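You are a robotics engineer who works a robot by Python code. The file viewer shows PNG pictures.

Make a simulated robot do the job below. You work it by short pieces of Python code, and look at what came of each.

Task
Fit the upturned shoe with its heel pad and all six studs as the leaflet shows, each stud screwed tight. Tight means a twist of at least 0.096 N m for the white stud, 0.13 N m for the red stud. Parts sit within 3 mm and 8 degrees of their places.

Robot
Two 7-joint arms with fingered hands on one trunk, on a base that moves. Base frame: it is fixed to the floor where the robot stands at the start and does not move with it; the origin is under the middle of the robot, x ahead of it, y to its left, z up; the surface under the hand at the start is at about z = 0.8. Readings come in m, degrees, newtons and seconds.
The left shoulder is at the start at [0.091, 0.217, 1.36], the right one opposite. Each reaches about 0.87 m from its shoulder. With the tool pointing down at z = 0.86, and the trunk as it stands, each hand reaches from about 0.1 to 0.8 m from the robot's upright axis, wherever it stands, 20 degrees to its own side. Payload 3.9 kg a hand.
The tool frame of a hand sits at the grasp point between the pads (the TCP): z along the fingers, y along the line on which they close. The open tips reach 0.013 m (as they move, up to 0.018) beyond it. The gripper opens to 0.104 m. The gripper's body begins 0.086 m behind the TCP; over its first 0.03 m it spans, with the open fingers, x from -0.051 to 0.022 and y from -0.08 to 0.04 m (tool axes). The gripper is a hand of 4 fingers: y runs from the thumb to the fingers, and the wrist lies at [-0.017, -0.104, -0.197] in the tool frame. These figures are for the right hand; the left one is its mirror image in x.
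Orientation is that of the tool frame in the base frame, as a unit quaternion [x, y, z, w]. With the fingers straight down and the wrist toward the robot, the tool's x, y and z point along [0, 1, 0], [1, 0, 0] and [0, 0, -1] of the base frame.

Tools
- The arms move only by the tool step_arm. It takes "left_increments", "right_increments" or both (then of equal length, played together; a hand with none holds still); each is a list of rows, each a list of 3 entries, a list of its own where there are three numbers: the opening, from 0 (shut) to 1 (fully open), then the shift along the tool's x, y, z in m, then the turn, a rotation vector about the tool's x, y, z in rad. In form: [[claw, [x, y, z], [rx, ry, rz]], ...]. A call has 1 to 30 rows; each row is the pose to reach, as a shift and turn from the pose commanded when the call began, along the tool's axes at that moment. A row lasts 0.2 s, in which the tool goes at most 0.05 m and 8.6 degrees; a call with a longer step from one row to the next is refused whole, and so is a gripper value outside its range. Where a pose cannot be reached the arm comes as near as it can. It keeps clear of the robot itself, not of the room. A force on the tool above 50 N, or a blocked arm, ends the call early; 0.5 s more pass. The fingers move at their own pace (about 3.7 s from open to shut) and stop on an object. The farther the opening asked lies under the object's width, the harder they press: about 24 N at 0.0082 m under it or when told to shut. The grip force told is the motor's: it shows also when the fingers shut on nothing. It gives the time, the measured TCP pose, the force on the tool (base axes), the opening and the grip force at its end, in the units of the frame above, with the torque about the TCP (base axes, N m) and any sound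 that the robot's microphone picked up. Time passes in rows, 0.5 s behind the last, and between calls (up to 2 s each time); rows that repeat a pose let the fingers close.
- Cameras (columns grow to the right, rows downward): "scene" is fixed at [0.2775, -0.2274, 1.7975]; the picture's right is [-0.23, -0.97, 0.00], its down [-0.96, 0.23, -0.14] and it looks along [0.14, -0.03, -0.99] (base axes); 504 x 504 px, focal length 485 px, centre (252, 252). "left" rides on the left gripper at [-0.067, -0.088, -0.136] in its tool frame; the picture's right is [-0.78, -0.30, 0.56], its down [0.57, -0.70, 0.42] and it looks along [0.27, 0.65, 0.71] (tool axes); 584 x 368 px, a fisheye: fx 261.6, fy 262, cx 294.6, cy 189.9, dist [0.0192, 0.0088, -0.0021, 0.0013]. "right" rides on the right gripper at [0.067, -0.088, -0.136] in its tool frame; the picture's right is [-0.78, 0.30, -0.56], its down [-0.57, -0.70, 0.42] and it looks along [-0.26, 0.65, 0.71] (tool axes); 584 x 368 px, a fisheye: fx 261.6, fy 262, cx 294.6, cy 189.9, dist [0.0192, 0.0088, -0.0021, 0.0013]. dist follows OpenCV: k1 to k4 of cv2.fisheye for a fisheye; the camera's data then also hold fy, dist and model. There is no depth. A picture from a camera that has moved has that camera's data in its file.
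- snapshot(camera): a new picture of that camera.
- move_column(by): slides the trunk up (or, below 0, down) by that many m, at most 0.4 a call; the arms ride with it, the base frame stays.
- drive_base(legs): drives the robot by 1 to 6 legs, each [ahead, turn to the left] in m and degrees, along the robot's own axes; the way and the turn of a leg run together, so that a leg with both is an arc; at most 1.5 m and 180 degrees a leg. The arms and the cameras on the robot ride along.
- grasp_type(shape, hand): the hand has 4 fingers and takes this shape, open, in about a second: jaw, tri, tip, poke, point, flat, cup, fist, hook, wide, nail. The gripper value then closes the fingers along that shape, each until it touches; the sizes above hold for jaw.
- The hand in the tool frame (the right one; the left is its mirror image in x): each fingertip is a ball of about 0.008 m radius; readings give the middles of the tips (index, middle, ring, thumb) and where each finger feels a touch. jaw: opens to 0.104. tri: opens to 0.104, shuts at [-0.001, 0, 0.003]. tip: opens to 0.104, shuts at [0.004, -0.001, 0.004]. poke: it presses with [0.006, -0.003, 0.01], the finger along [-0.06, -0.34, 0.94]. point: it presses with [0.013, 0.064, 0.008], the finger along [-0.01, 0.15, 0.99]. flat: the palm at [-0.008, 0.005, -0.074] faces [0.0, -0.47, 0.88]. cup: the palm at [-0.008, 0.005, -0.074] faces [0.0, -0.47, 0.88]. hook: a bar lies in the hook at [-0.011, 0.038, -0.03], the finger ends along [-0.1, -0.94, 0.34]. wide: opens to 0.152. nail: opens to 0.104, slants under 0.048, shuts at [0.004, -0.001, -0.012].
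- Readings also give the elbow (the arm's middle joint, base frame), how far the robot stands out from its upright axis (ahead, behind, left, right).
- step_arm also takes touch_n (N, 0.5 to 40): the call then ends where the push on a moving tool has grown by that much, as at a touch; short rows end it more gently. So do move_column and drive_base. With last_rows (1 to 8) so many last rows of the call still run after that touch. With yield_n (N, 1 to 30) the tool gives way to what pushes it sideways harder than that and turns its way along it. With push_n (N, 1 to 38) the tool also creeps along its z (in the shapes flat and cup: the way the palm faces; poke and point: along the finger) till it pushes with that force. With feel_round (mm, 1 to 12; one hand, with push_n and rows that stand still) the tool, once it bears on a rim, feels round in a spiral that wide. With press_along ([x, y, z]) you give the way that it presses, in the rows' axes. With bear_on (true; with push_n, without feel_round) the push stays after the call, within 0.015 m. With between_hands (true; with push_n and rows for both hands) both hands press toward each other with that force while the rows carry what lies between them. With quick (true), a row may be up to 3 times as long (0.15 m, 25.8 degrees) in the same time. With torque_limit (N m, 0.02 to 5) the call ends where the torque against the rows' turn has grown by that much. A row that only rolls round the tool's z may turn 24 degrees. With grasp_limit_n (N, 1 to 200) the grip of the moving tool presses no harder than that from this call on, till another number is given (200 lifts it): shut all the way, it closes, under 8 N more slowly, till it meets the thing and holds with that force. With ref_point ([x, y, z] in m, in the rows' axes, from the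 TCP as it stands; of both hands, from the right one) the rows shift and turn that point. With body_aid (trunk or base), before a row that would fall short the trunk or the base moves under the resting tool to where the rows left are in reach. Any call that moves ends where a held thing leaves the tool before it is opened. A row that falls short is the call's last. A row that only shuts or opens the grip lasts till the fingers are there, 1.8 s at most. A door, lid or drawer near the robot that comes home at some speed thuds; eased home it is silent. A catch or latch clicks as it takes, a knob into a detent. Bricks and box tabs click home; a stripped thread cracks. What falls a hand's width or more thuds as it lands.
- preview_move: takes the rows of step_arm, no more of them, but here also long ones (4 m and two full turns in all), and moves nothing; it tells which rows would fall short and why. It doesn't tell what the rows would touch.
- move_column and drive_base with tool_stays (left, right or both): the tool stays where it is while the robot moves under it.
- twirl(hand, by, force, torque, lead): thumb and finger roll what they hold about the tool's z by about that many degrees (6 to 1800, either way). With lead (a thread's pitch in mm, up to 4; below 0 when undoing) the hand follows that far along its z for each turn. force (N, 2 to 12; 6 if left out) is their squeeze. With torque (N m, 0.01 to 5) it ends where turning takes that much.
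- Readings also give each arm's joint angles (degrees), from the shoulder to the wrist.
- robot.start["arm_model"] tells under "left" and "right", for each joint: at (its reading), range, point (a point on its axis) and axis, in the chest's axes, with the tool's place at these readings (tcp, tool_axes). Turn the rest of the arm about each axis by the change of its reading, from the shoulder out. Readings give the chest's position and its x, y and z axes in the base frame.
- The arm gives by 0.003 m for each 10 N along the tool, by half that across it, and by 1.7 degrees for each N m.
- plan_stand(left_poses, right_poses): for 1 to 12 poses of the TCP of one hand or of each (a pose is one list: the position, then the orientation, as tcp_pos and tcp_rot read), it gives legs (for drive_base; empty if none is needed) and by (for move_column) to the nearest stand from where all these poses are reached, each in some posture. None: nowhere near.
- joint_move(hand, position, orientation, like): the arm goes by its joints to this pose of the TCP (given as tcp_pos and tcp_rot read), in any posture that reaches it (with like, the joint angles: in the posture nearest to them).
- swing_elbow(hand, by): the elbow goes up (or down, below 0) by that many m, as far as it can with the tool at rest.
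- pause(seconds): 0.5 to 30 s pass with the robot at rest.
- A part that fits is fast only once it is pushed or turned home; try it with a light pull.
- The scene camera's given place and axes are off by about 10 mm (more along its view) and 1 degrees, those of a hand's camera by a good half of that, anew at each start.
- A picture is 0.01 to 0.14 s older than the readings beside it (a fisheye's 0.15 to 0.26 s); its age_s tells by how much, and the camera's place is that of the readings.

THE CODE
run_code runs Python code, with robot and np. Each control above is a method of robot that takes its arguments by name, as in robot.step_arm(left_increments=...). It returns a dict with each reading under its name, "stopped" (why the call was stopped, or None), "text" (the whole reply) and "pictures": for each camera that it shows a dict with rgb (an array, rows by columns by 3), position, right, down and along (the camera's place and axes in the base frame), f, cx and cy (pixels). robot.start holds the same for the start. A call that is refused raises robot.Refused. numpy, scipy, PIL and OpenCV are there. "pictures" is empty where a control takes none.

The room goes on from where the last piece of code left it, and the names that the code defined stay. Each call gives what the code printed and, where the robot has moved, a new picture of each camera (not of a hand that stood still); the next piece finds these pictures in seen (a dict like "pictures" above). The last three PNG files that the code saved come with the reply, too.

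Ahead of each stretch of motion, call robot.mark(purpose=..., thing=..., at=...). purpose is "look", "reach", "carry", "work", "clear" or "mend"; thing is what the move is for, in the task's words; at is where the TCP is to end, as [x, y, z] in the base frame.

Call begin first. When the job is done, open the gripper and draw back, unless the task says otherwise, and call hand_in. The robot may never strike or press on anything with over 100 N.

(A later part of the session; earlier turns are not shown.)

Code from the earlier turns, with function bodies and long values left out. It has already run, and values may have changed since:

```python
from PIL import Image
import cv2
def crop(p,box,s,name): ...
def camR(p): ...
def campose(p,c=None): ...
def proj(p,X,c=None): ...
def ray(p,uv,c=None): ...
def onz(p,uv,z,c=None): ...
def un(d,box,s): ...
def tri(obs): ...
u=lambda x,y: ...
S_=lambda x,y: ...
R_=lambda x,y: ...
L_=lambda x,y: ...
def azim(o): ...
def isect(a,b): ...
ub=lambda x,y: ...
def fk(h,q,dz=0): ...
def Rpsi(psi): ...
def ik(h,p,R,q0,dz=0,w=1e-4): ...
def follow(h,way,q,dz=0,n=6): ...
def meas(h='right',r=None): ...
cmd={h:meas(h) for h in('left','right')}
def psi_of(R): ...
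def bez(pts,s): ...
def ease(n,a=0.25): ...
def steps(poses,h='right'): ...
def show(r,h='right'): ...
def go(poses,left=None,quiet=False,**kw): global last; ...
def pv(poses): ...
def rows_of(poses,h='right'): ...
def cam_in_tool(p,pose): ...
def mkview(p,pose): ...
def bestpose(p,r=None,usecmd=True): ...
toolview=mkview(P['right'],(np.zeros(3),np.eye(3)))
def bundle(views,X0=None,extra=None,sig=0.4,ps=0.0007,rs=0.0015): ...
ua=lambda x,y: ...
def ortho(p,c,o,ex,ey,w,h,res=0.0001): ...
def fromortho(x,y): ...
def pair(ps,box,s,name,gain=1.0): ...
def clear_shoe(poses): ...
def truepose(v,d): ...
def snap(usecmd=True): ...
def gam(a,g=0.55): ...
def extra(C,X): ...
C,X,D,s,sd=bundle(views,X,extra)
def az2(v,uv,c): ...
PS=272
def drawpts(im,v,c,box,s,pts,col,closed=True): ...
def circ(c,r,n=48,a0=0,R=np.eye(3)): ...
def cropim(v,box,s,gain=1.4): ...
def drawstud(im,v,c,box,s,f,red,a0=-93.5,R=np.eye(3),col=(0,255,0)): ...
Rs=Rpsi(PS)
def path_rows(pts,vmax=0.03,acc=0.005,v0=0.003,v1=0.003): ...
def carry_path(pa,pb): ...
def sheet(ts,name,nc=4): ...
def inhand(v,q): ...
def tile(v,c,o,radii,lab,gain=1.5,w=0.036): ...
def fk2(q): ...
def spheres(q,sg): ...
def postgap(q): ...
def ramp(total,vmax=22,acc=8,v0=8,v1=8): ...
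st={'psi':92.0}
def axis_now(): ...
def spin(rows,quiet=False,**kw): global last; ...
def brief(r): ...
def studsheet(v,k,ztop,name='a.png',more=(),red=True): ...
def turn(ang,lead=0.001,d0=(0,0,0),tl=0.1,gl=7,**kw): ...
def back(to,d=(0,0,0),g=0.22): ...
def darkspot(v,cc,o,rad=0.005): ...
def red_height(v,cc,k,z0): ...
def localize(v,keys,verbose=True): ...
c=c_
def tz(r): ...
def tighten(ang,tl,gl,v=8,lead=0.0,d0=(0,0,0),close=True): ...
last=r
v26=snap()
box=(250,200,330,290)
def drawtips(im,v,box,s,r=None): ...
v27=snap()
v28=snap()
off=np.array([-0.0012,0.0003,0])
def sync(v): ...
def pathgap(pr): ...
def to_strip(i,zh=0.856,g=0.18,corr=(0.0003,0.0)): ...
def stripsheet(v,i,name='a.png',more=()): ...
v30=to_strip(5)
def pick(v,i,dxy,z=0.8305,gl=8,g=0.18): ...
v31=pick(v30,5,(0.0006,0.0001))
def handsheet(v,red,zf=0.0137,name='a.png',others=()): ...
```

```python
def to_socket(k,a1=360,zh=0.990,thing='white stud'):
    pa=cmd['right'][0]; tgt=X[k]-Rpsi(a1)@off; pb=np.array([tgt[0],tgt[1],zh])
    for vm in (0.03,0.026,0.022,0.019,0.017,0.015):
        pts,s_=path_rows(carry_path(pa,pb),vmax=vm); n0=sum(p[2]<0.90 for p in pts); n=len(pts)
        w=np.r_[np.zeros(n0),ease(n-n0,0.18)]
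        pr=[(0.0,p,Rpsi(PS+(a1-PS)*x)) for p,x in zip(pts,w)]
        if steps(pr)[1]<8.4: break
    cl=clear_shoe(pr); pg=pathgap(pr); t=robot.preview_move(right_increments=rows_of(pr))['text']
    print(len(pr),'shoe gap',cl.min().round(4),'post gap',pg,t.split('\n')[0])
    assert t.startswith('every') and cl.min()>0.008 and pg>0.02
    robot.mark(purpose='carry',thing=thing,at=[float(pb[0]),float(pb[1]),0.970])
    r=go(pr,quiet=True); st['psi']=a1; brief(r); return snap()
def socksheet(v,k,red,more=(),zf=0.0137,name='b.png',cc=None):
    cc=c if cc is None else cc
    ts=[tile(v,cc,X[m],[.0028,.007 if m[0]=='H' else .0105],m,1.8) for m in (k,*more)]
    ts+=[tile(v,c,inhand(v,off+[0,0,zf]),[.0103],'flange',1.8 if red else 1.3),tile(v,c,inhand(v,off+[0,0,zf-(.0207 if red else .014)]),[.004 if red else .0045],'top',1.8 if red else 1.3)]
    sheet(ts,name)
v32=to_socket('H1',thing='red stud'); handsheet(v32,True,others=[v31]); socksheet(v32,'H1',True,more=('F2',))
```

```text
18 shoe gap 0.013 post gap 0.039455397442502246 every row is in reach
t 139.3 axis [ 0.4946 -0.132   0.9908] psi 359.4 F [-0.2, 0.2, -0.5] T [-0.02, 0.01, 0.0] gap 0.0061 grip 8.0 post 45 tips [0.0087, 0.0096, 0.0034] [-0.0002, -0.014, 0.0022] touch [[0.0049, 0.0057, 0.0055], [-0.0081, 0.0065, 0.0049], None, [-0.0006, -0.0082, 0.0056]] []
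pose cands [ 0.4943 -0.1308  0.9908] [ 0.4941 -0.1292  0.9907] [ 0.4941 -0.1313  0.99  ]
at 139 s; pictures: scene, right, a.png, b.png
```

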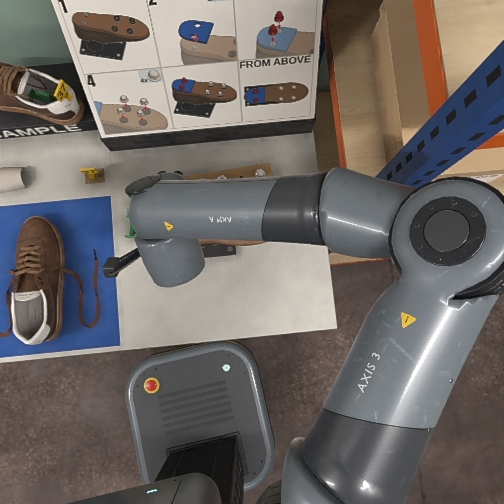

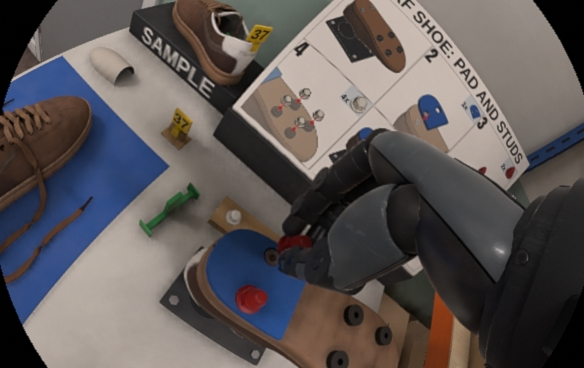

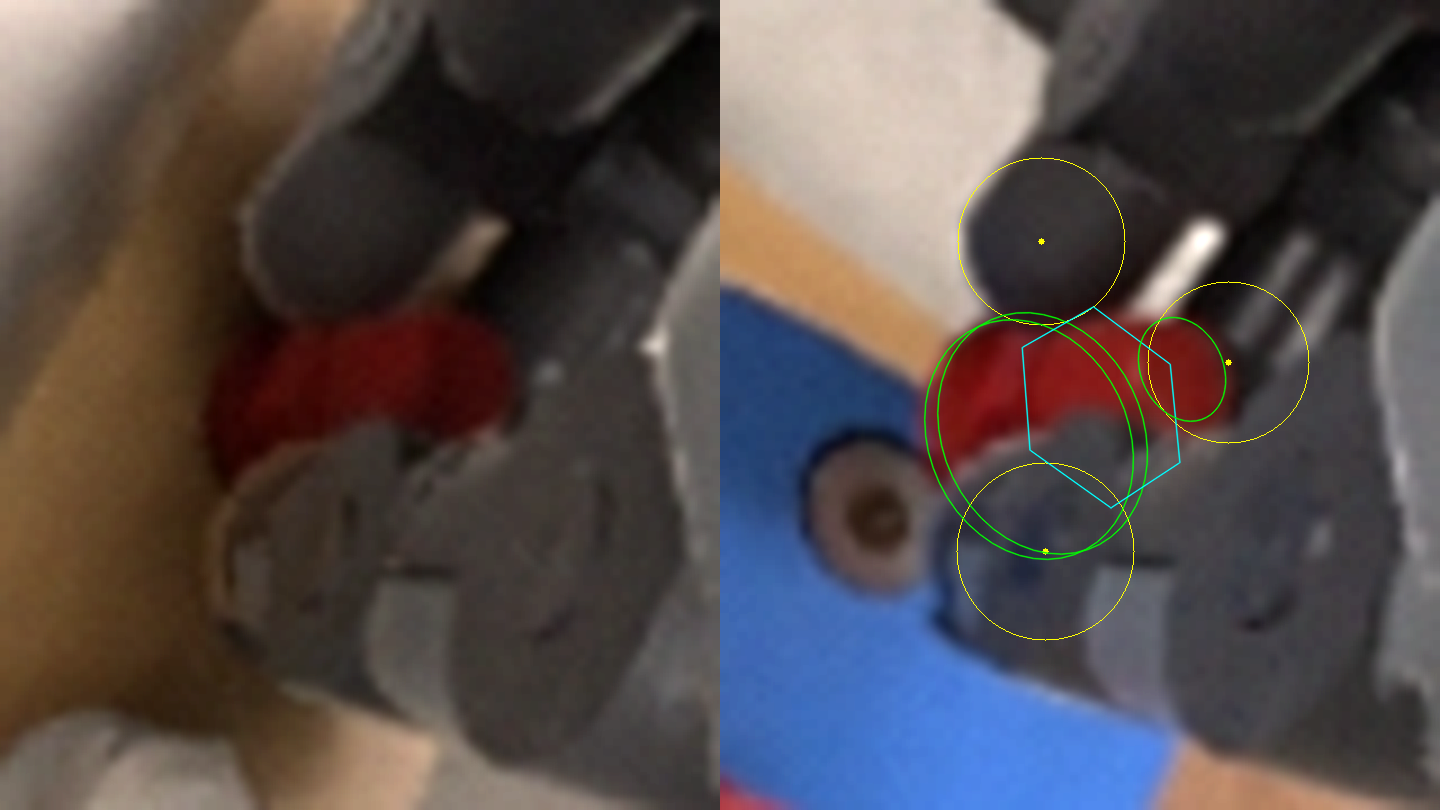

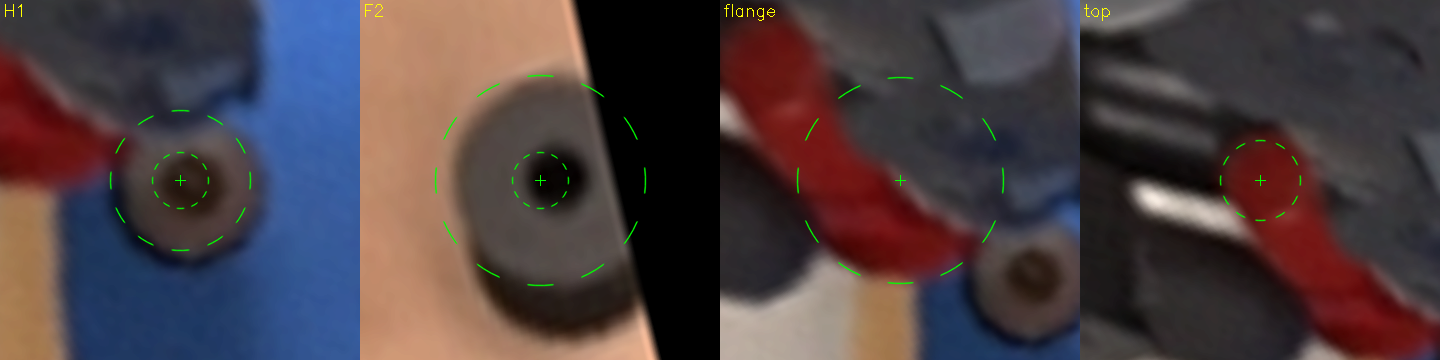

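```python
off=np.array([-0.0018,0.0004,0])
def insert(v,k,keys,zlow=0.9655):
    cc,x=localize(v,keys); p=v['pose'][0]+x[:3]; R=cmd['right'][1]
    print('true tcp',p,'axis err mm',((p+R@off)-X[k])[:2]*1000)
    assert np.abs(x[:3]).max()<0.003
    cmd['right']=(p,R); xy=(X[k]-R@off)[:2]
    r=go([(0.0,(*xy,z),R) for z in [0.985,0.980,0.977,0.975]+list(np.arange(0.9738,zlow-1e-5,-0.0012))],touch_n=2.5,quiet=True); brief(r)
    v2_=snap(False); cmd['right']=(np.r_[xy,v2_['pose'][0][2]-0.001],R); return v2_
v33=insert(v32,'H1',['H1','F1','F3','F2'])
cc,x=localize(v33,['F1','F3']); print('true tcp',v33['pose'][0]+x[:3], red_height(v33,cc,'H1',0.976), red_height(v33,cc,'H2',0.973))
handsheet(v33,True,others=[v32])
```

```text
loc shift mm [ 1.6297 -0.9109 -0.6428] rot deg [ 0.0943 -0.071   0.0473] res px 0.37
true tcp [ 0.4958 -0.1313  0.9899] axis err mm [ 1.8029 -0.6507]
t 141.9 axis [ 0.494  -0.1312  0.9736] psi 359.4 F [-0.6, 0.4, 1.6] T [0.03, 0.01, 0.0] gap 0.0051 grip 8.0 post 42 tips [0.0077, 0.0083, 0.0041] [-0.0003, -0.0122, 0.0024] touch [[0.0052, 0.0052, 0.0063], [-0.0087, 0.0062, 0.0058], None, [-0.0022, -0.008, 0.0065]] ["stopped in row 10 (right hand): the force on the tool changed by as much as was asked; the commanded pose now lies on the row's line, as far along as the tool got"]
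pose cands [ 0.4936 -0.1294  0.9736] [ 0.4934 -0.1297  0.9725]
loc shift mm [-0.0276  0.666  -1.6669] rot deg [ 0.0841 -0.0058  0.4474] res px 0.10
true tcp [ 0.4935 -0.1289  0.9714] [0.9762 0.9729] [0.9714 0.9704]
at 142 s; pictures: scene, right, a.png
```

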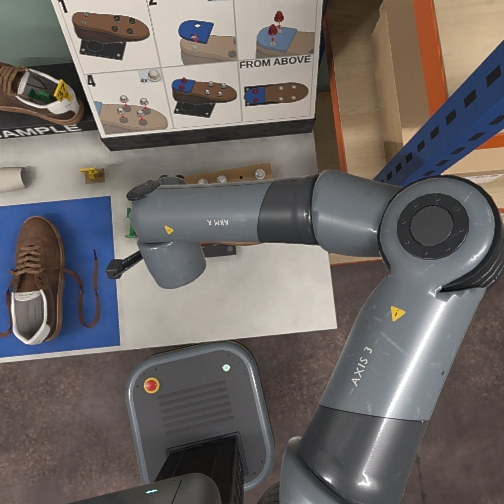

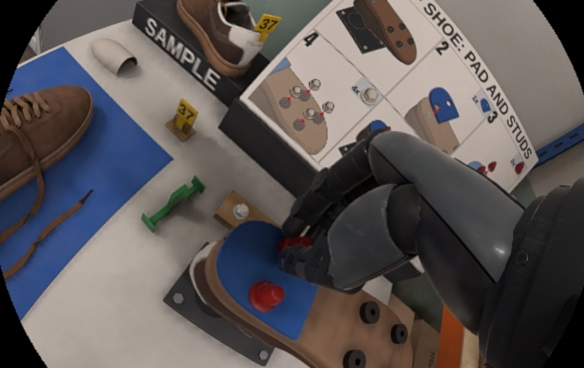

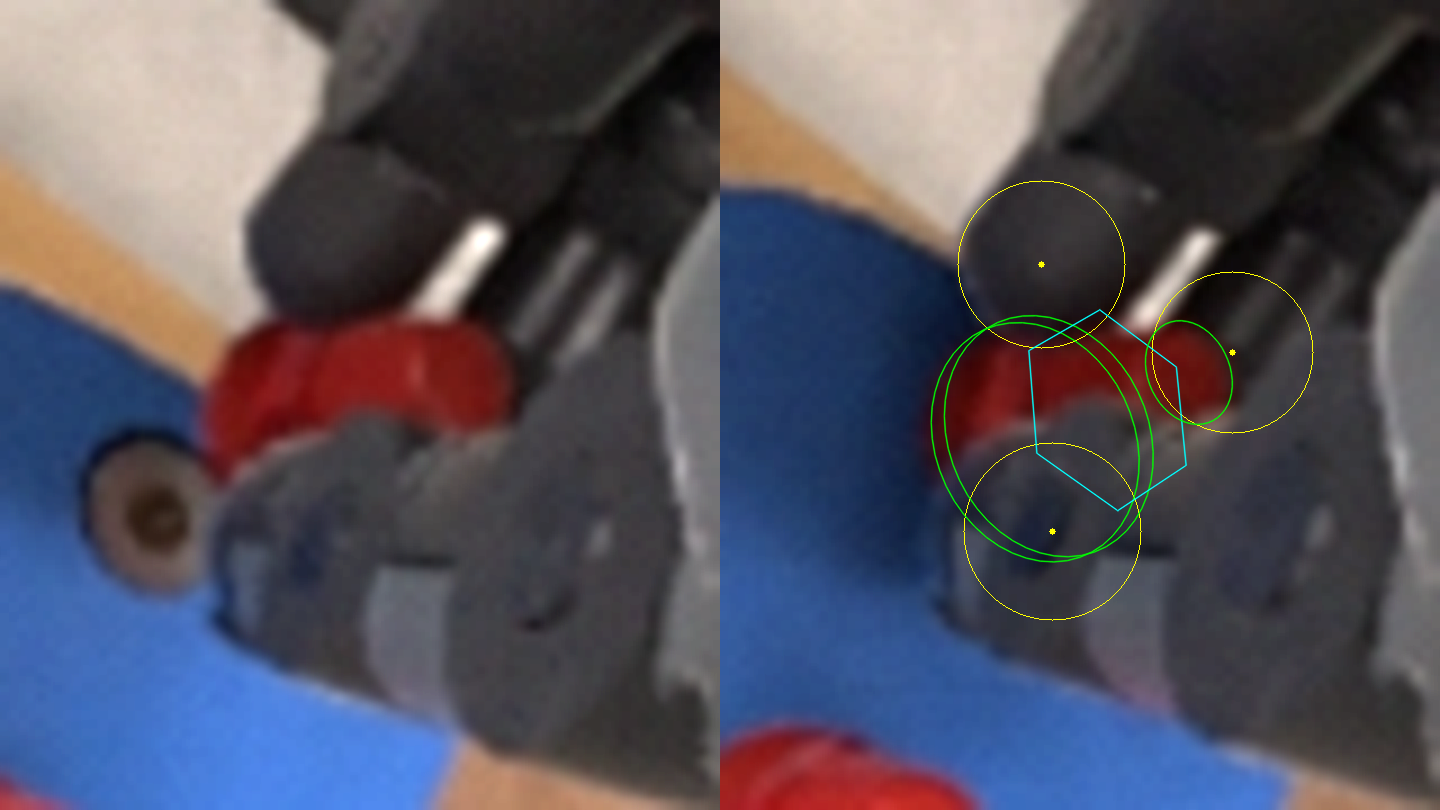

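```python
cc32,_=localize(v32,['H1','F1','F3','F2'])
ts=[]
for v,k_ in((v32,cc32),(v33,c)):
    ts+=[tile(v,k_,np.r_[X['H2'][:2],0.9728],[.004],'H2top',1.6),tile(v,k_,np.r_[X['H2'][:2],0.9523],[.0103],'H2fl',1.6),tile(v,k_,X['F1'],[.0028,.0105],'F1',1.8)]
    ts+=[tile(v,k_,X['H1'],[.0028,.007],'H1',1.8) if v is v32 else tile(v,k_,np.r_[X['H1'][:2],0.9565],[.0103],'H1fl',2.3)]
sheet(ts,'a.png')
```

```text
loc shift mm [ 1.6297 -0.9109 -0.6428] rot deg [ 0.0943 -0.071   0.0473] res px 0.37
at 142 s; pictures: a.png
```

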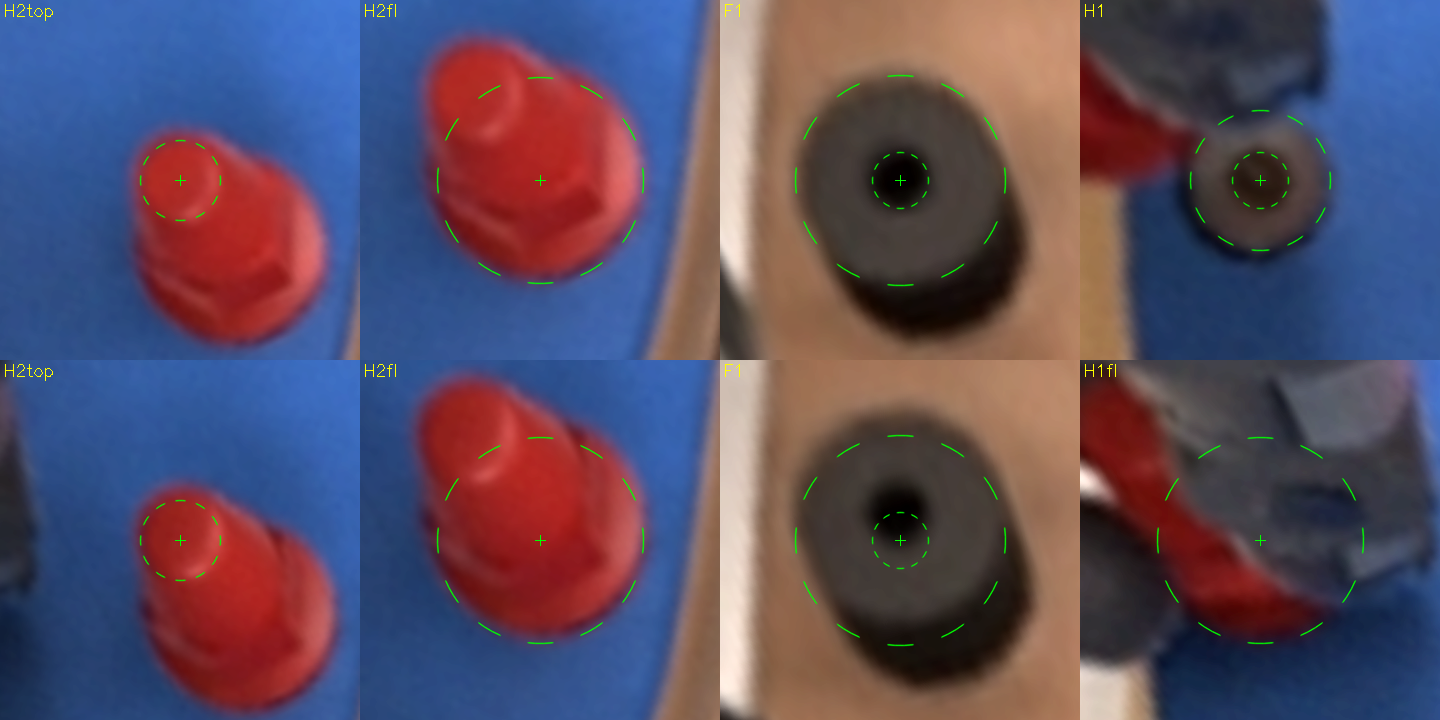

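```python
robot.mark(purpose='work',thing='red stud',at=[float(X['H1'][0]),float(X['H1'][1]),0.966])
rows=[(0.0,(0,0,0),-180*s) for s in ramp(180,vmax=18,v0=5,v1=6,acc=6)]
r=spin(rows,quiet=True,torque_limit=0.1,push_n=2.5)
v34=snap(False); cc,x=localize(v34,['F1','F2','F3','F4']); p=v34['pose'][0]+x[:3]
print('true tcp',p,'axis err',(p+v34['pose'][1]@off-X['H1'])[:2]*1000, red_height(v34,cc,'H1',0.976), red_height(v34,cc,'H2',0.973))
handsheet(v34,True,others=[v33])
```

```text
t 144.9 axis [ 0.4944 -0.1332  0.971 ] psi 179.4 F [3.3, -2.9, 3.3] T [0.0, -0.02, 0.04] gap 0.0053 grip 8.3 post 76 tips [0.0069, 0.0094, 0.004] [-0.0003, -0.0122, 0.0024] touch [[0.0043, 0.0036, 0.0058], [-0.0089, 0.0062, 0.0056], None, [-0.0019, -0.008, 0.006]] []
pose cands [ 0.4948 -0.135   0.971 ] [ 0.4959 -0.1346  0.9719]
loc shift mm [-0.3719  0.1993 -0.0572] rot deg [ 0.017  -0.0291  0.897 ] res px 0.30
true tcp [ 0.495  -0.1346  0.9714] axis err [ 0.2099 -0.3117] [0.9779 0.9749] [0.9721 0.9768]
at 145 s; pictures: scene, right, a.png
```

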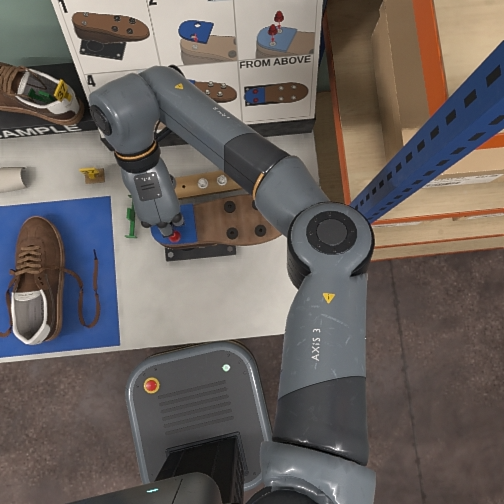

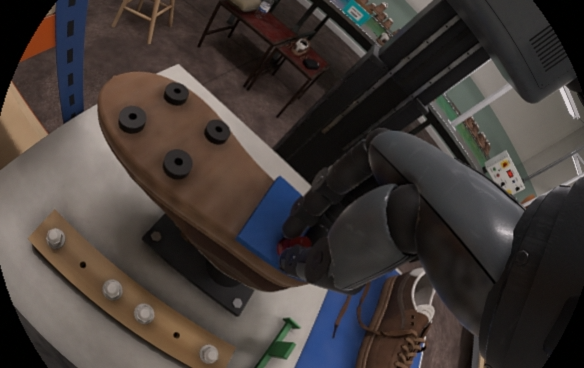

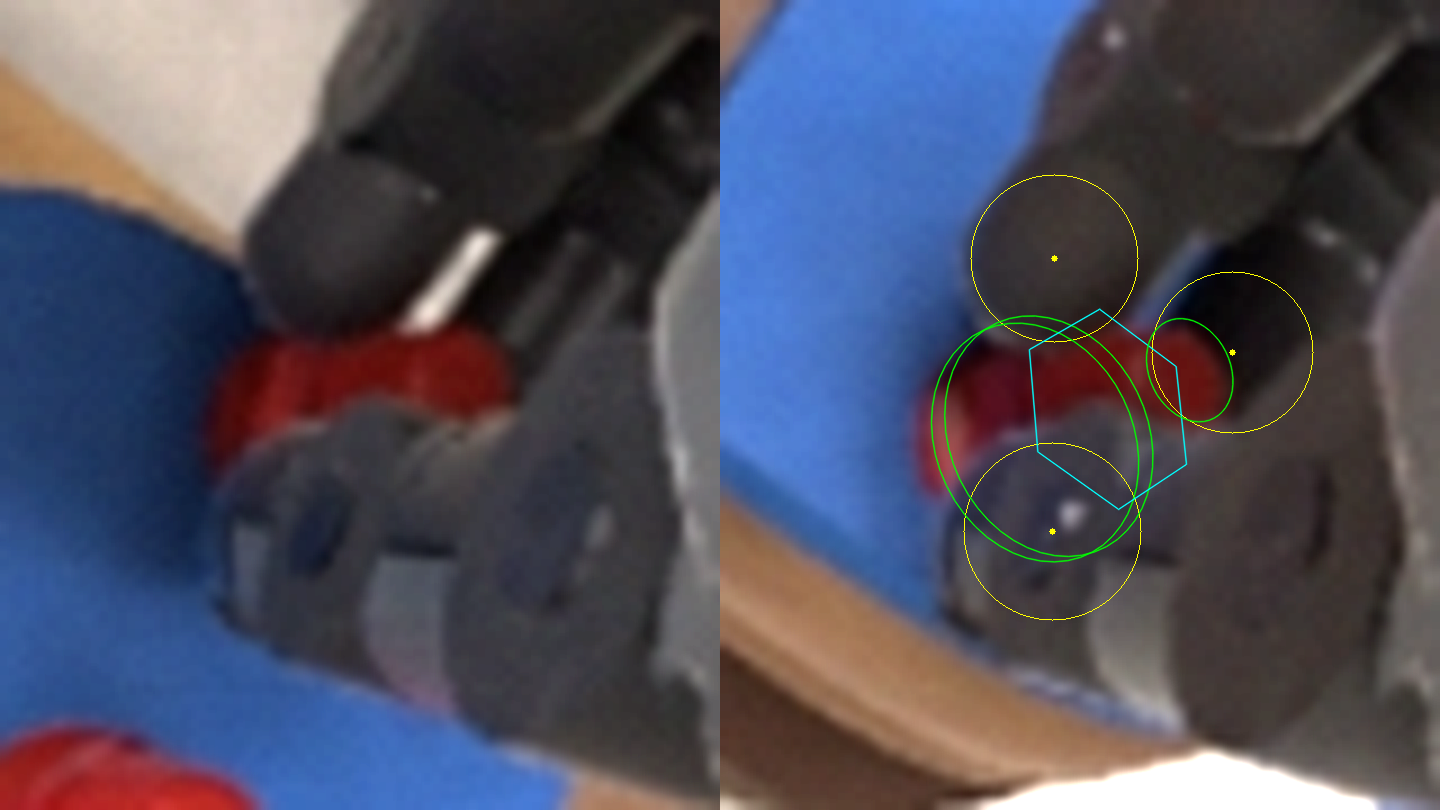

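```python
def onx(uv,x0):
    t,d=ray(toolview,uv,C['right']); return t+d*(x0-t[0])/d[0]
tv=mkview(v26,(np.zeros(3),np.eye(3))); ims=[]
for x0 in (0.007,0.015):
    im=np.clip(ortho(tv,c,np.array([x0,0,-0.02]),np.array([0,1.,0]),np.array([0,0,-1.]),0.14,0.09,0.0002)*2.2,0,255).astype(np.uint8).copy()
    for y in range(-60,61,10): cv2.line(im,(350+y*5,0),(350+y*5,450),(255,255,0) if y else (255,0,0),1); cv2.putText(im,str(y),(352+y*5,12),0,0.4,(255,0,0),1)
    for z in range(-60,21,10): cv2.line(im,(0,325+z*5),(700,325+z*5),(255,255,0) if z else (255,0,0),1); cv2.putText(im,str(z),(2,323+z*5),0,0.4,(255,0,0),1)
    ims.append(im)
Image.fromarray(np.hstack(ims)).save('a.png')
```

```text
at 145 s; pictures: a.png
```

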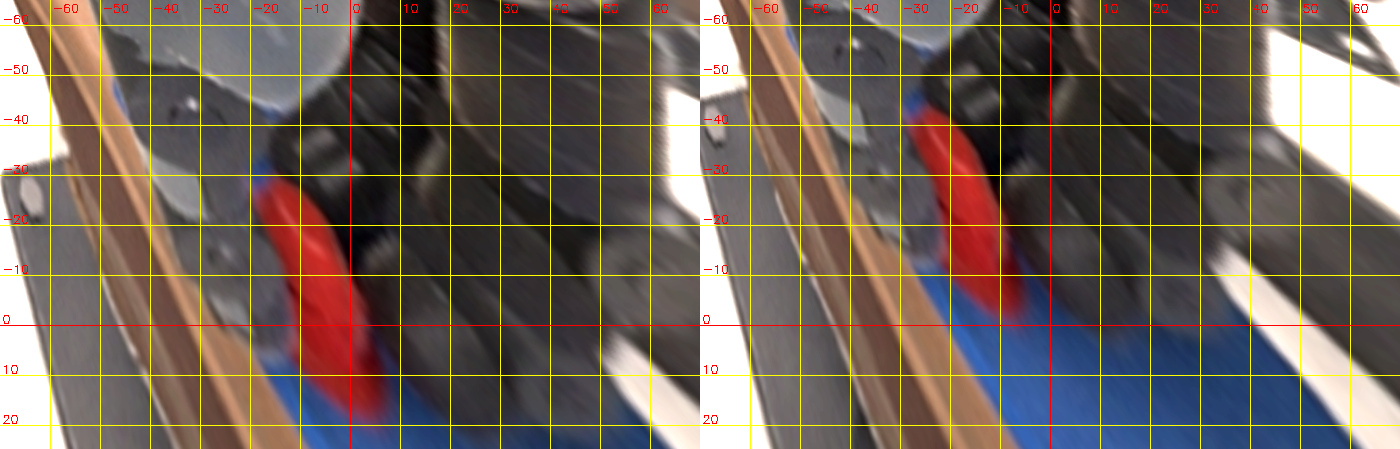

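```python
cmd['right']=(np.array([0.4946,-0.1343,0.9705]),Rpsi(180))
def rundown(k,hi,lo,n,keys,z0,zmin=0.9660,lead=0.001,g=0.17,tl=0.08,gl=9,red=True,dxy=(0,0)):
    vs=[]
    for i in range(n):
        z=max(zmin,z0-lead*(hi-lo)/360*i); d=np.r_[X[k][:2]+dxy,z]-axis_now()
        a=hi-st['psi']
        r=spin([(g,(0,0,0),0)]+[(g,d*s,a*s) for s in ramp(a,vmax=23,v0=10,v1=8)],quiet=True)
        if r['stopped']: break
        r=turn(hi-lo,lead=min(lead,(z-zmin)*360/(hi-lo)),tl=tl,gl=gl)
        v=snap(False); vs.append(v)
        if r['stopped']: break
        cc,x=localize(v,keys); p=v['pose'][0]+x[:3]
        print('  true tcp z %.4f'%p[2],'axis err',(p+v['pose'][1]@off-X[k])[:2]*1000,red_height(v,cc,k,p[2]+0.0065) if red else '','tz %.3f'%tz(r))
        if tz(r)>0.075 or np.linalg.norm(r['right_wrist_force'])>7: break
    return vs
vs=rundown('H1',395,215,2,['F1','F2','F3','F4'],0.9697)
handsheet(vs[-1],True,others=[v34])
```

```text
t 149.2 axis [ 0.4945 -0.1316  0.9703] psi 35.1 F [-1.3, 0.0, 0.2] T [0.01, 0.0, 0.0] gap 0.0189 grip 0.1 post 49 tips [0.0084, 0.0169, 0.0045] [0.0001, -0.0183, 0.0025] touch None []
t 152.8 axis [ 0.494  -0.1328  0.9702] psi 214.7 F [-0.1, -0.8, 1.6] T [0.04, 0.01, 0.02] gap 0.0062 grip 8.6 post 93 tips [0.0083, 0.01, 0.0038] [0.0005, -0.0132, 0.0025] touch [[0.0023, 0.008, 0.0052], [-0.0073, 0.0067, 0.0072], None, [-0.0001, -0.0068, 0.004]] []
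pose cands [ 0.4954 -0.1341  0.9702] [ 0.4968 -0.133   0.9706]
loc shift mm [ 0.1657  0.4588 -0.8774] rot deg [ 0.0358 -0.0607  4.6834] res px 0.32
  true tcp z 0.9695 axis err [0.503  0.6263] [0.9769 0.9727] tz 0.019
t 156.3 axis [ 0.4935 -0.1312  0.9693] psi 34.8 F [0.5, 0.1, -1.1] T [0.01, 0.01, -0.01] gap 0.019 grip 0.1 post 46 tips [0.0084, 0.0175, 0.0042] [-0.0006, -0.0177, 0.0028] touch None []
t 160.0 axis [ 0.4933 -0.1336  0.9689] psi 214.3 F [1.1, -0.8, 1.9] T [-0.02, 0.06, 0.03] gap 0.0076 grip 7.3 post 94 tips [0.008, 0.0094, 0.0033] [-0.0005, -0.0146, 0.0027] touch [[0.0028, 0.0073, 0.0041], [-0.0067, 0.0092, 0.0107], None, [0.0001, -0.0069, 0.0037]] []
pose cands [ 0.4946 -0.1349  0.9689] [ 0.4959 -0.1335  0.9696]
loc shift mm [ 0.38    0.1571 -1.6568] rot deg [ 0.0973 -0.0521  0.9867] res px 0.15
  true tcp z 0.9676 axis err [-0.1325 -0.2958] [0.9762 0.9716] tz 0.030
at 160 s; pictures: scene, right, a.png
```

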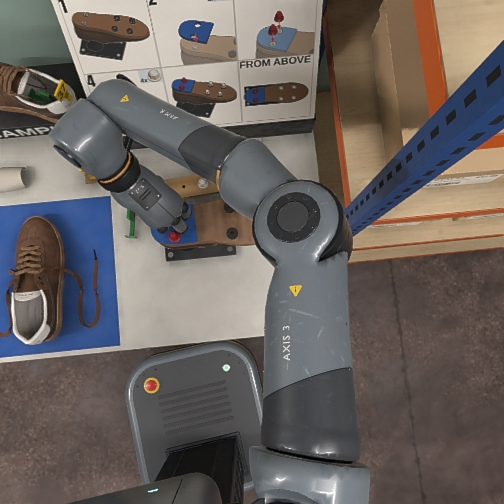

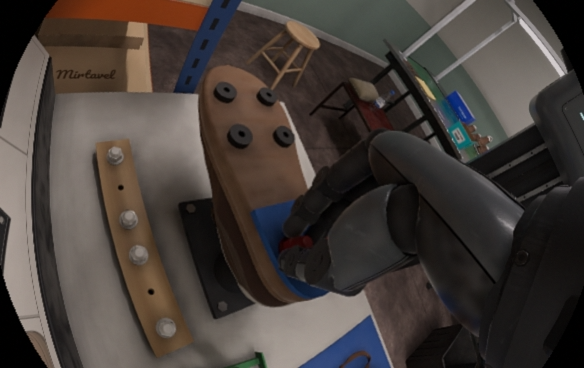

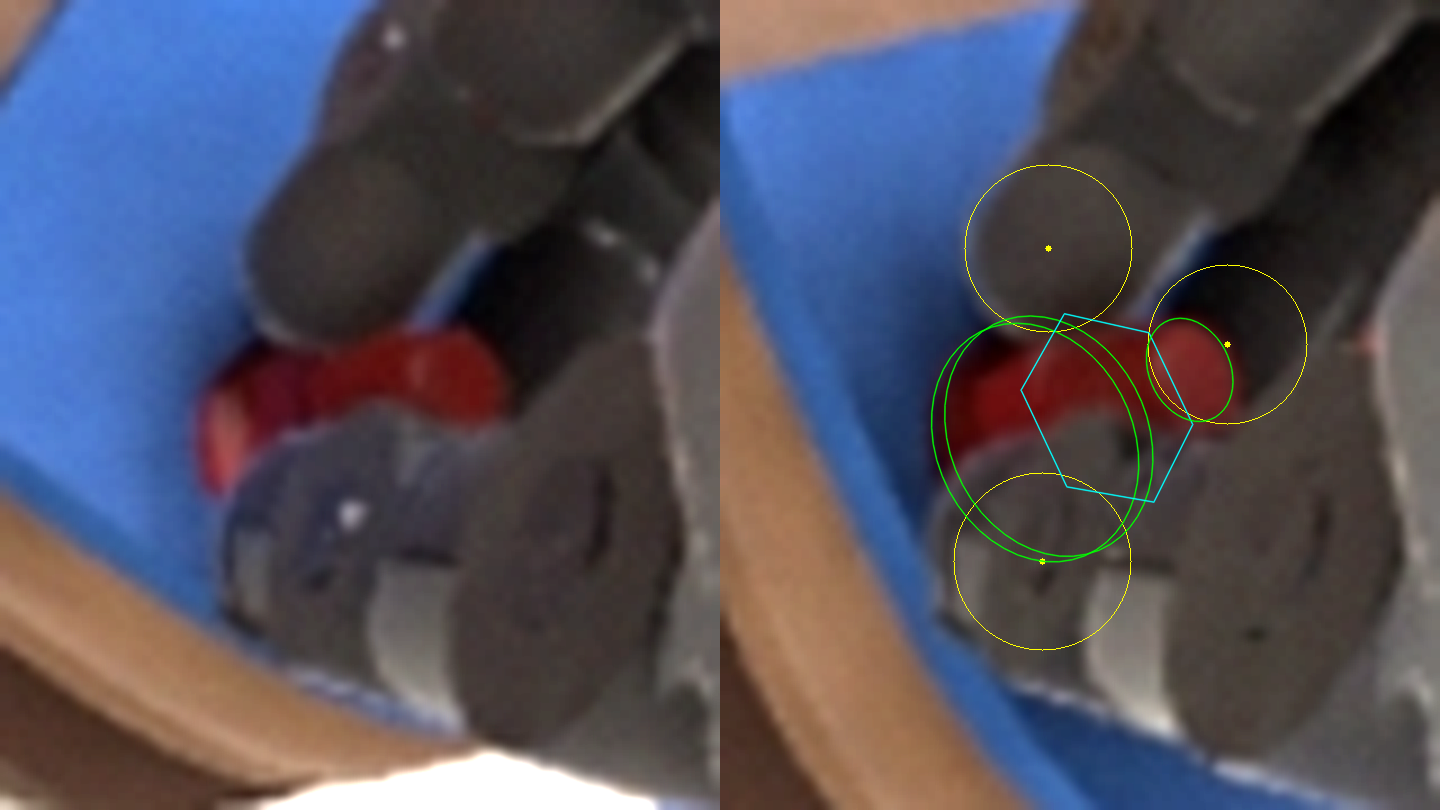

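```python
vs=rundown('H1',395,215,7,['F1','F2','F3','F4'],0.9689,zmin=0.9658,lead=0.0009)
handsheet(vs[-1],True,others=[v34])
```

```text
t 163.4 axis [ 0.4944 -0.1305  0.9674] psi 34.8 F [0.6, 0.7, -0.4] T [-0.01, 0.04, 0.02] gap 0.0187 grip 0.1 post 49 tips [0.0074, 0.0158, 0.0041] [-0.0001, -0.0187, 0.0033] touch None []
t 167.1 axis [ 0.495  -0.1325  0.9682] psi 214.2 F [2.3, -2.3, 1.4] T [-0.01, 0.0, 0.05] gap 0.0077 grip 8.6 post 91 tips [0.0074, 0.0091, 0.004] [-0.0001, -0.0132, 0.0025] touch [[0.0031, 0.0071, 0.0041], [-0.0059, 0.0081, 0.0062], None, [0.0006, -0.0066, 0.0044]] []
pose cands [ 0.4963 -0.1338  0.9682] [ 0.496  -0.1333  0.9686]
loc shift mm [ 0.0464 -0.1193 -0.1995] rot deg [-0.0228 -0.009   0.8028] res px 0.45
  true tcp z 0.9682 axis err [0.461  0.0815] [0.977  0.9713] tz 0.050
t 170.6 axis [ 0.4938 -0.1319  0.9686] psi 34.8 F [0.8, 0.1, 0.5] T [-0.04, 0.02, -0.01] gap 0.0177 grip 0.0 post 49 tips [0.0079, 0.0169, 0.0032] [-0.0001, -0.0188, 0.0033] touch None []
t 174.2 axis [ 0.4949 -0.1312  0.9676] psi 214.2 F [2.8, -0.5, -0.2] T [-0.01, 0.01, 0.05] gap 0.0072 grip 9.2 post 94 tips [0.0081, 0.0105, 0.0037] [-0.0004, -0.0123, 0.0029] touch [[0.003, 0.0083, 0.004], [-0.0061, 0.0087, 0.0053], None, [0.0, -0.0058, 0.0039]] []
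pose cands [ 0.4962 -0.1325  0.9676] [ 0.4959 -0.1322  0.9686]
loc shift mm [ 0.2615 -0.3054 -1.0087] rot deg [ 0.0437 -0.0575  3.0688] res px 0.22
  true tcp z 0.9671 axis err [0.5364 1.0881] [0.9756 0.9717] tz 0.053
t 177.7 axis [ 0.4947 -0.1304  0.9684] psi 35.0 F [0.4, 0.1, 1.1] T [0.01, 0.01, -0.07] gap 0.0179 grip 0.1 post 47 tips [0.0084, 0.0158, 0.0046] [0.0009, -0.0186, 0.0036] touch None []
t 181.3 axis [ 0.4933 -0.1318  0.9674] psi 214.2 F [2.7, -1.2, 2.5] T [0.0, -0.01, 0.01] gap 0.0067 grip 8.8 post 92 tips [0.0082, 0.0096, 0.0038] [0.0013, -0.0123, 0.0034] touch [[0.0027, 0.0069, 0.0039], [-0.0065, 0.0085, 0.0043], None, [0.0001, -0.0072, 0.0043]] []
pose cands [ 0.4946 -0.1331  0.9674] [ 0.4961 -0.1324  0.968 ]
loc shift mm [ 0.6582 -0.5345 -0.2342] rot deg [-0.0596 -0.03    3.4992] res px 0.31
  true tcp z 0.9675 axis err [0.2738 0.4633] [0.9756 0.971 ] tz 0.012
t 184.8 axis [ 0.4931 -0.131   0.9675] psi 34.8 F [0.8, 0.0, -0.9] T [0.01, 0.01, 0.02] gap 0.0171 grip 0.1 post 49 tips [0.0073, 0.0167, 0.0024] [0.0007, -0.0166, 0.003] touch None []
t 188.4 axis [ 0.4945 -0.1326  0.9668] psi 214.2 F [3.3, -3.2, 1.3] T [0.04, -0.03, 0.03] gap 0.0056 grip 8.5 post 93 tips [0.0071, 0.0089, 0.0039] [0.0005, -0.0129, 0.0033] touch [[0.0029, 0.0059, 0.0039], [-0.0069, 0.0075, 0.0059], None, [-0.0005, -0.0069, 0.0046]] []
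pose cands [ 0.4958 -0.1339  0.9668] [ 0.4972 -0.1342  0.9672]
loc shift mm [ 0.0532 -0.0742 -0.9716] rot deg [ 0.0551 -0.0556  0.3762] res px 0.22
  true tcp z 0.9660 axis err [ 0.8252 -0.369 ] [0.9742 0.9687] tz 0.030
t 191.9 axis [ 0.494  -0.1308  0.9665] psi 35.0 F [0.5, -0.2, -0.3] T [-0.01, -0.02, 0.01] gap 0.0162 grip 0.1 post 49 tips [0.0091, 0.0162, 0.0041] [-0.0003, -0.0181, 0.0031] touch None []
t 195.6 axis [ 0.4946 -0.1321  0.9705] psi 223.0 F [-2.1, -0.2, 1.1] T [-0.02, 0.04, -0.02] gap 0.0064 grip 7.1 post 93 tips [0.007, 0.007, 0.0034] [0.001, -0.0108, 0.0022] touch [[0.0037, 0.004, 0.0057], [-0.0071, 0.0079, 0.0071], None, [0.0007, -0.0046, 0.0036]] ['stopped in row 12 (right hand): the torque grew by the amount asked; the commanded pose is now the measured one']
pose cands [ 0.4961 -0.1331  0.9705] [ 0.4965 -0.1329  0.9714]
at 196 s; pictures: scene, right, a.png
```

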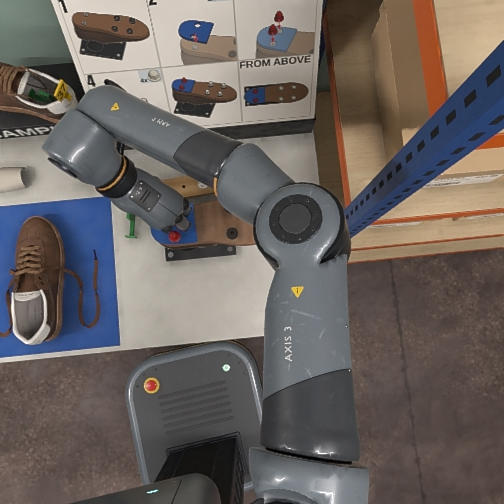

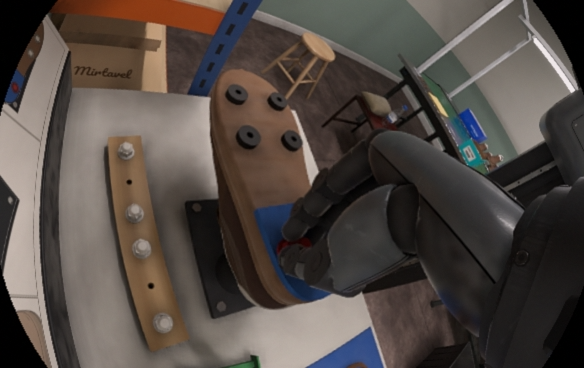

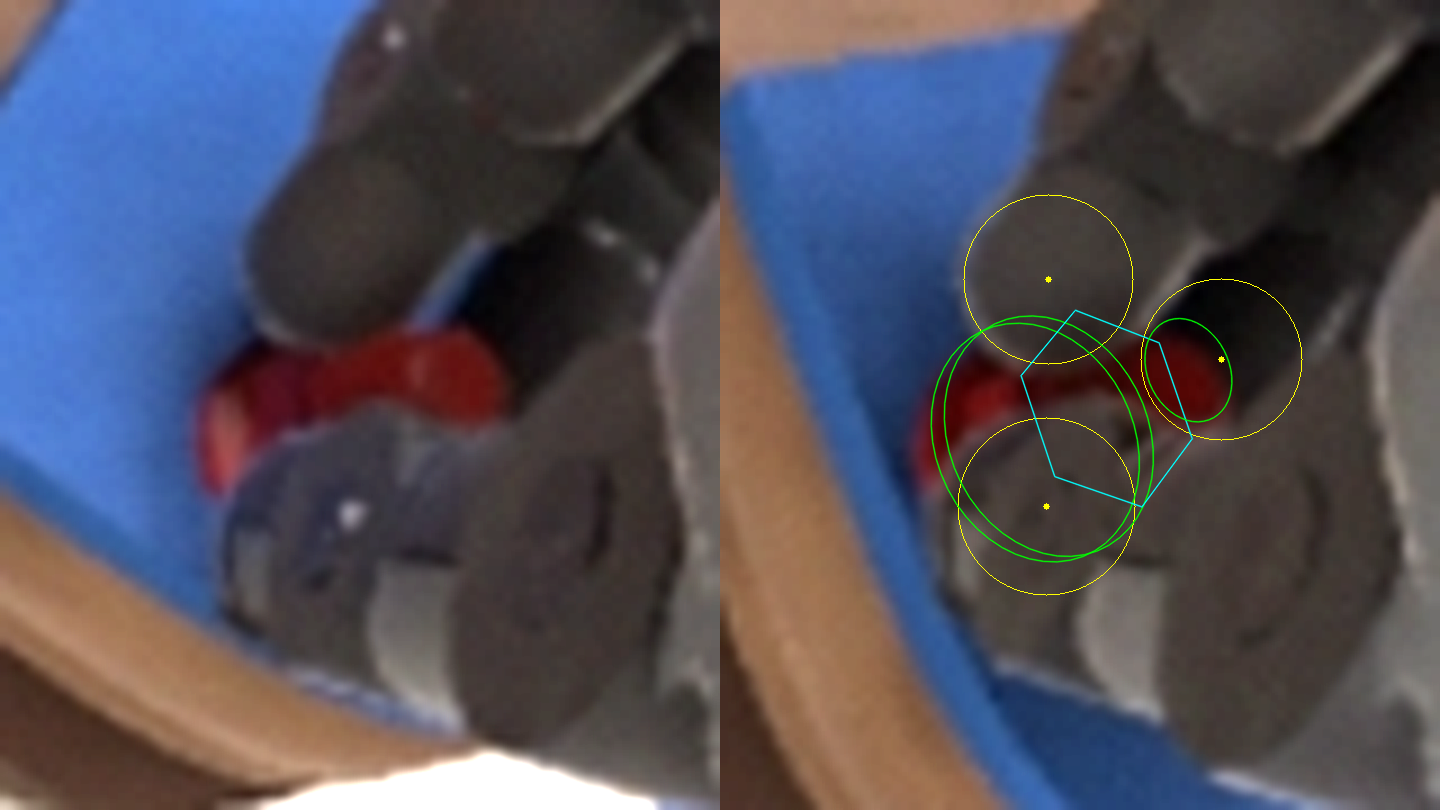

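```python
def resync(v,keys):
    cc,x=localize(v,keys); p=v['pose'][0]+x[:3]; p[2]=0.5*(p[2]+0.0009+v['pose'][0][2])
    cmd['right']=(p,v['pose'][1]); a=psi_of(v['pose'][1]); st['psi']=a+360*np.round((st['psi']-a)/360)
    print('resync',p,st['psi'],'tilt',v['pose'][1][:2,2]); return cc
def wind(k,hi,z,g=0.17,dxy=(0,0)):
    d=np.r_[X[k][:2]+dxy,z]-axis_now(); a=hi-st['psi']
    if np.linalg.norm(d)>0.002:
        rows=[(g,(0,0,0),0),(g,d*0.5,7)]+[(g,d*0.5,7+(a-14)*s) for s in ramp(a-14,vmax=23,v0=15,v1=15)]+[(g,d,a)]
    else: rows=[(g,(0,0,0),0)]+[(g,d*s,a*s) for s in ramp(a,vmax=23,v0=10,v1=8)]
    return spin(rows,quiet=True)
cc=resync(vs[-1],['F1','F2','F3','F4']); print(red_height(vs[-1],cc,'H1',0.973))
r=wind('H1',360,0.9663); v40=snap()
box=(235,200,335,320); im=cropim(v40,box,8,1.9); raw=im.copy(); drawstud(im,v40,c,box,8,np.r_[inhand(v40,off)[:2],0.9545],True,30); drawstud(im,v40,c,box,8,np.r_[X['H2'][:2],0.9545],True,30)
Image.fromarray(np.hstack([raw,im])).save('a.png')
```

```text
loc shift mm [ 0.0006 -1.1226 -2.0195] rot deg [ 0.0905 -0.0377 -2.8868] res px 0.33
resync [ 0.4963 -0.1341  0.9704] 222.93021290261458 tilt [ 0.0005 -0.0051]
[0.9744 0.9703]
t 198.9 axis [ 0.4956 -0.1328  0.9652] psi 0.5 F [-0.2, 0.1, 0.0] T [0.03, -0.01, -0.01] gap 0.0196 grip 0.1 post 42 tips [0.0086, 0.016, 0.0043] [0.0004, -0.0184, 0.0025] touch None []
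pose cands [ 0.4952 -0.131   0.9652] [ 0.4944 -0.1306  0.9642] [ 0.494  -0.1307  0.9663]
at 199 s; pictures: scene, right, a.png
```

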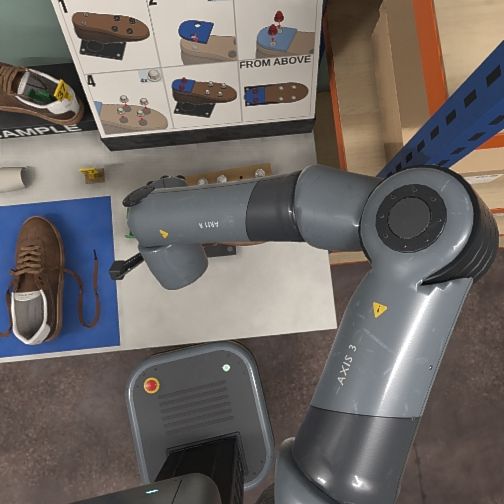

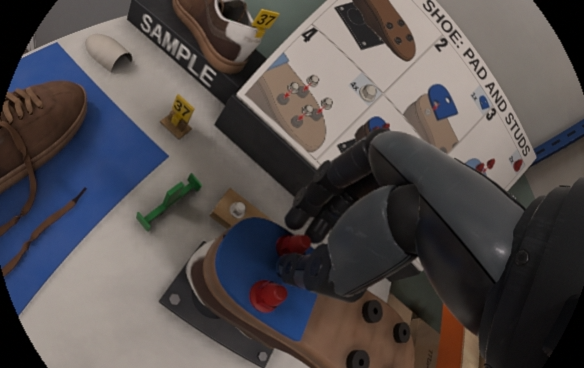

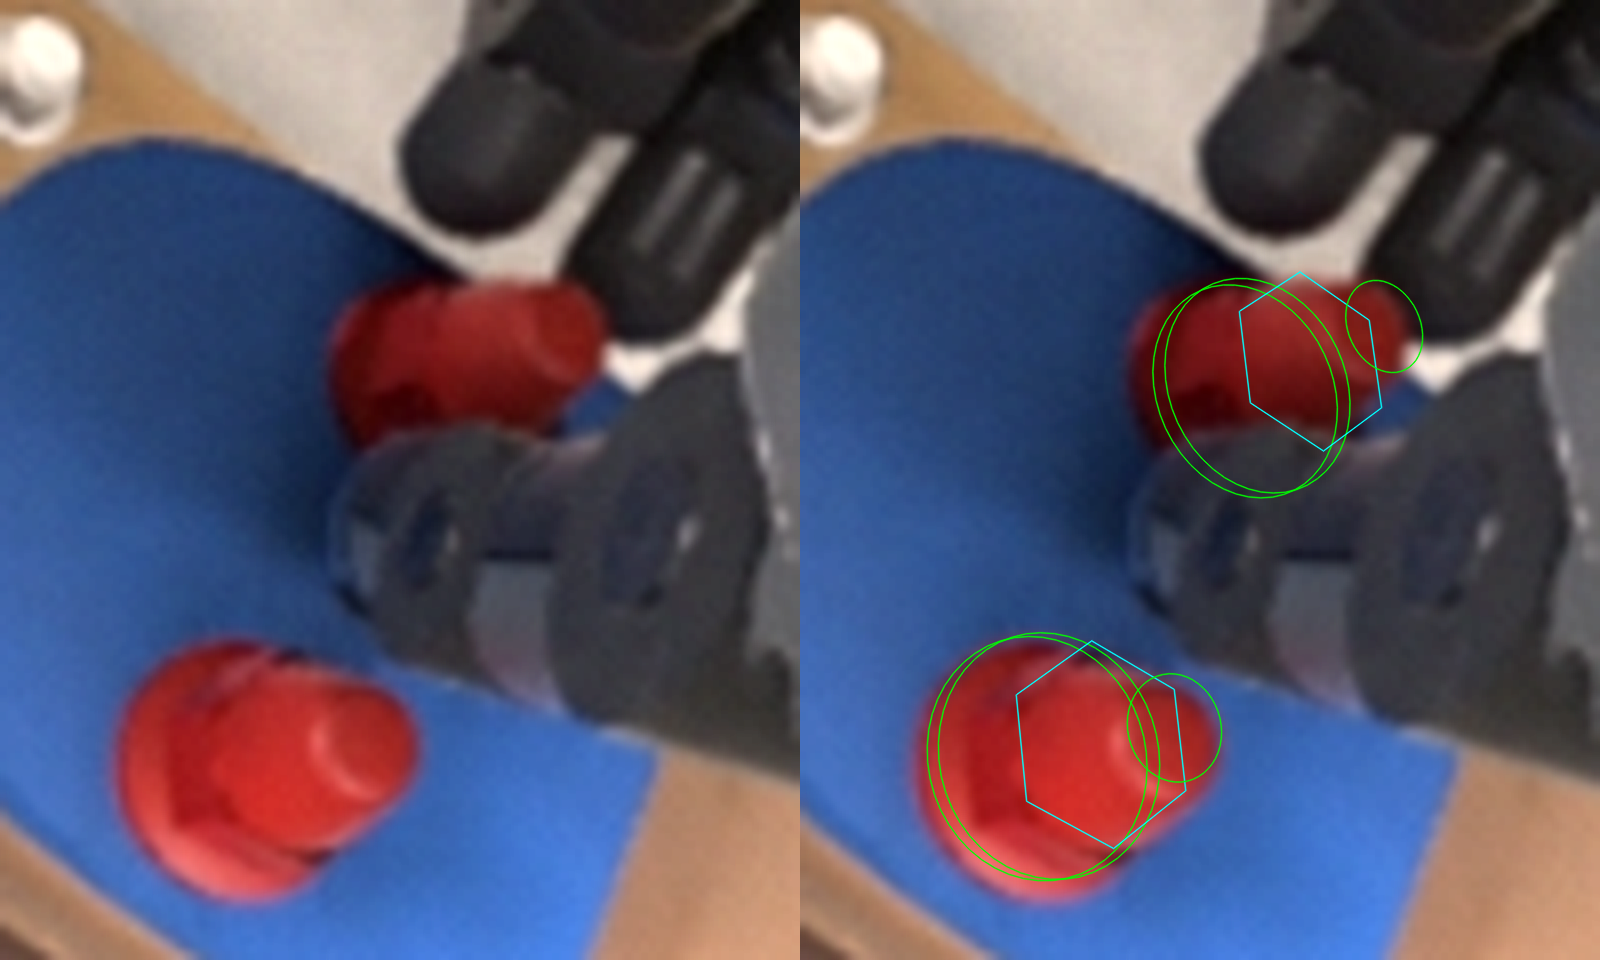

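```python
r=spin([(0,(-0.0009,0.0009,0),0)],grasp_limit_n=20,quiet=True); print(tz(r))
r=tighten(110,0.17,20,v=4,close=False)
v41=snap(False); handsheet(v41,True,others=[v40])
```

```text
t 199.5 axis [ 0.4947 -0.1321  0.9662] psi 0.3 F [0.7, 0.8, 0.5] T [0.02, 0.02, 0.02] gap 0.0111 grip 0.1 post 42 tips [0.0081, 0.0115, 0.004] [-0.0001, -0.0162, 0.003] touch [None, [-0.0066, 0.0066, 0.0083], None, [-0.0018, -0.009, 0.0039]] []
0.01841347403883472
t 202.1 axis [ 0.4961 -0.1319  0.9652] psi 330.3 F [-0.8, 2.7, 1.0] T [0.02, -0.13, 0.2] gap 0.007 grip 20.0 post 49 tips [0.0071, 0.0072, 0.0027] [-0.0032, -0.0128, 0.0017] touch [[0.0027, 0.0062, 0.0071], [-0.0068, 0.0091, 0.0106], None, [-0.0025, -0.0084, 0.0022]] ['stopped in row 9 (right hand): the torque grew by the amount asked; the commanded pose is now the measured one']
tz 0.203
pose cands [ 0.4966 -0.1301  0.9652] [ 0.4953 -0.129   0.9646]
at 202 s; pictures: scene, right, a.png
```

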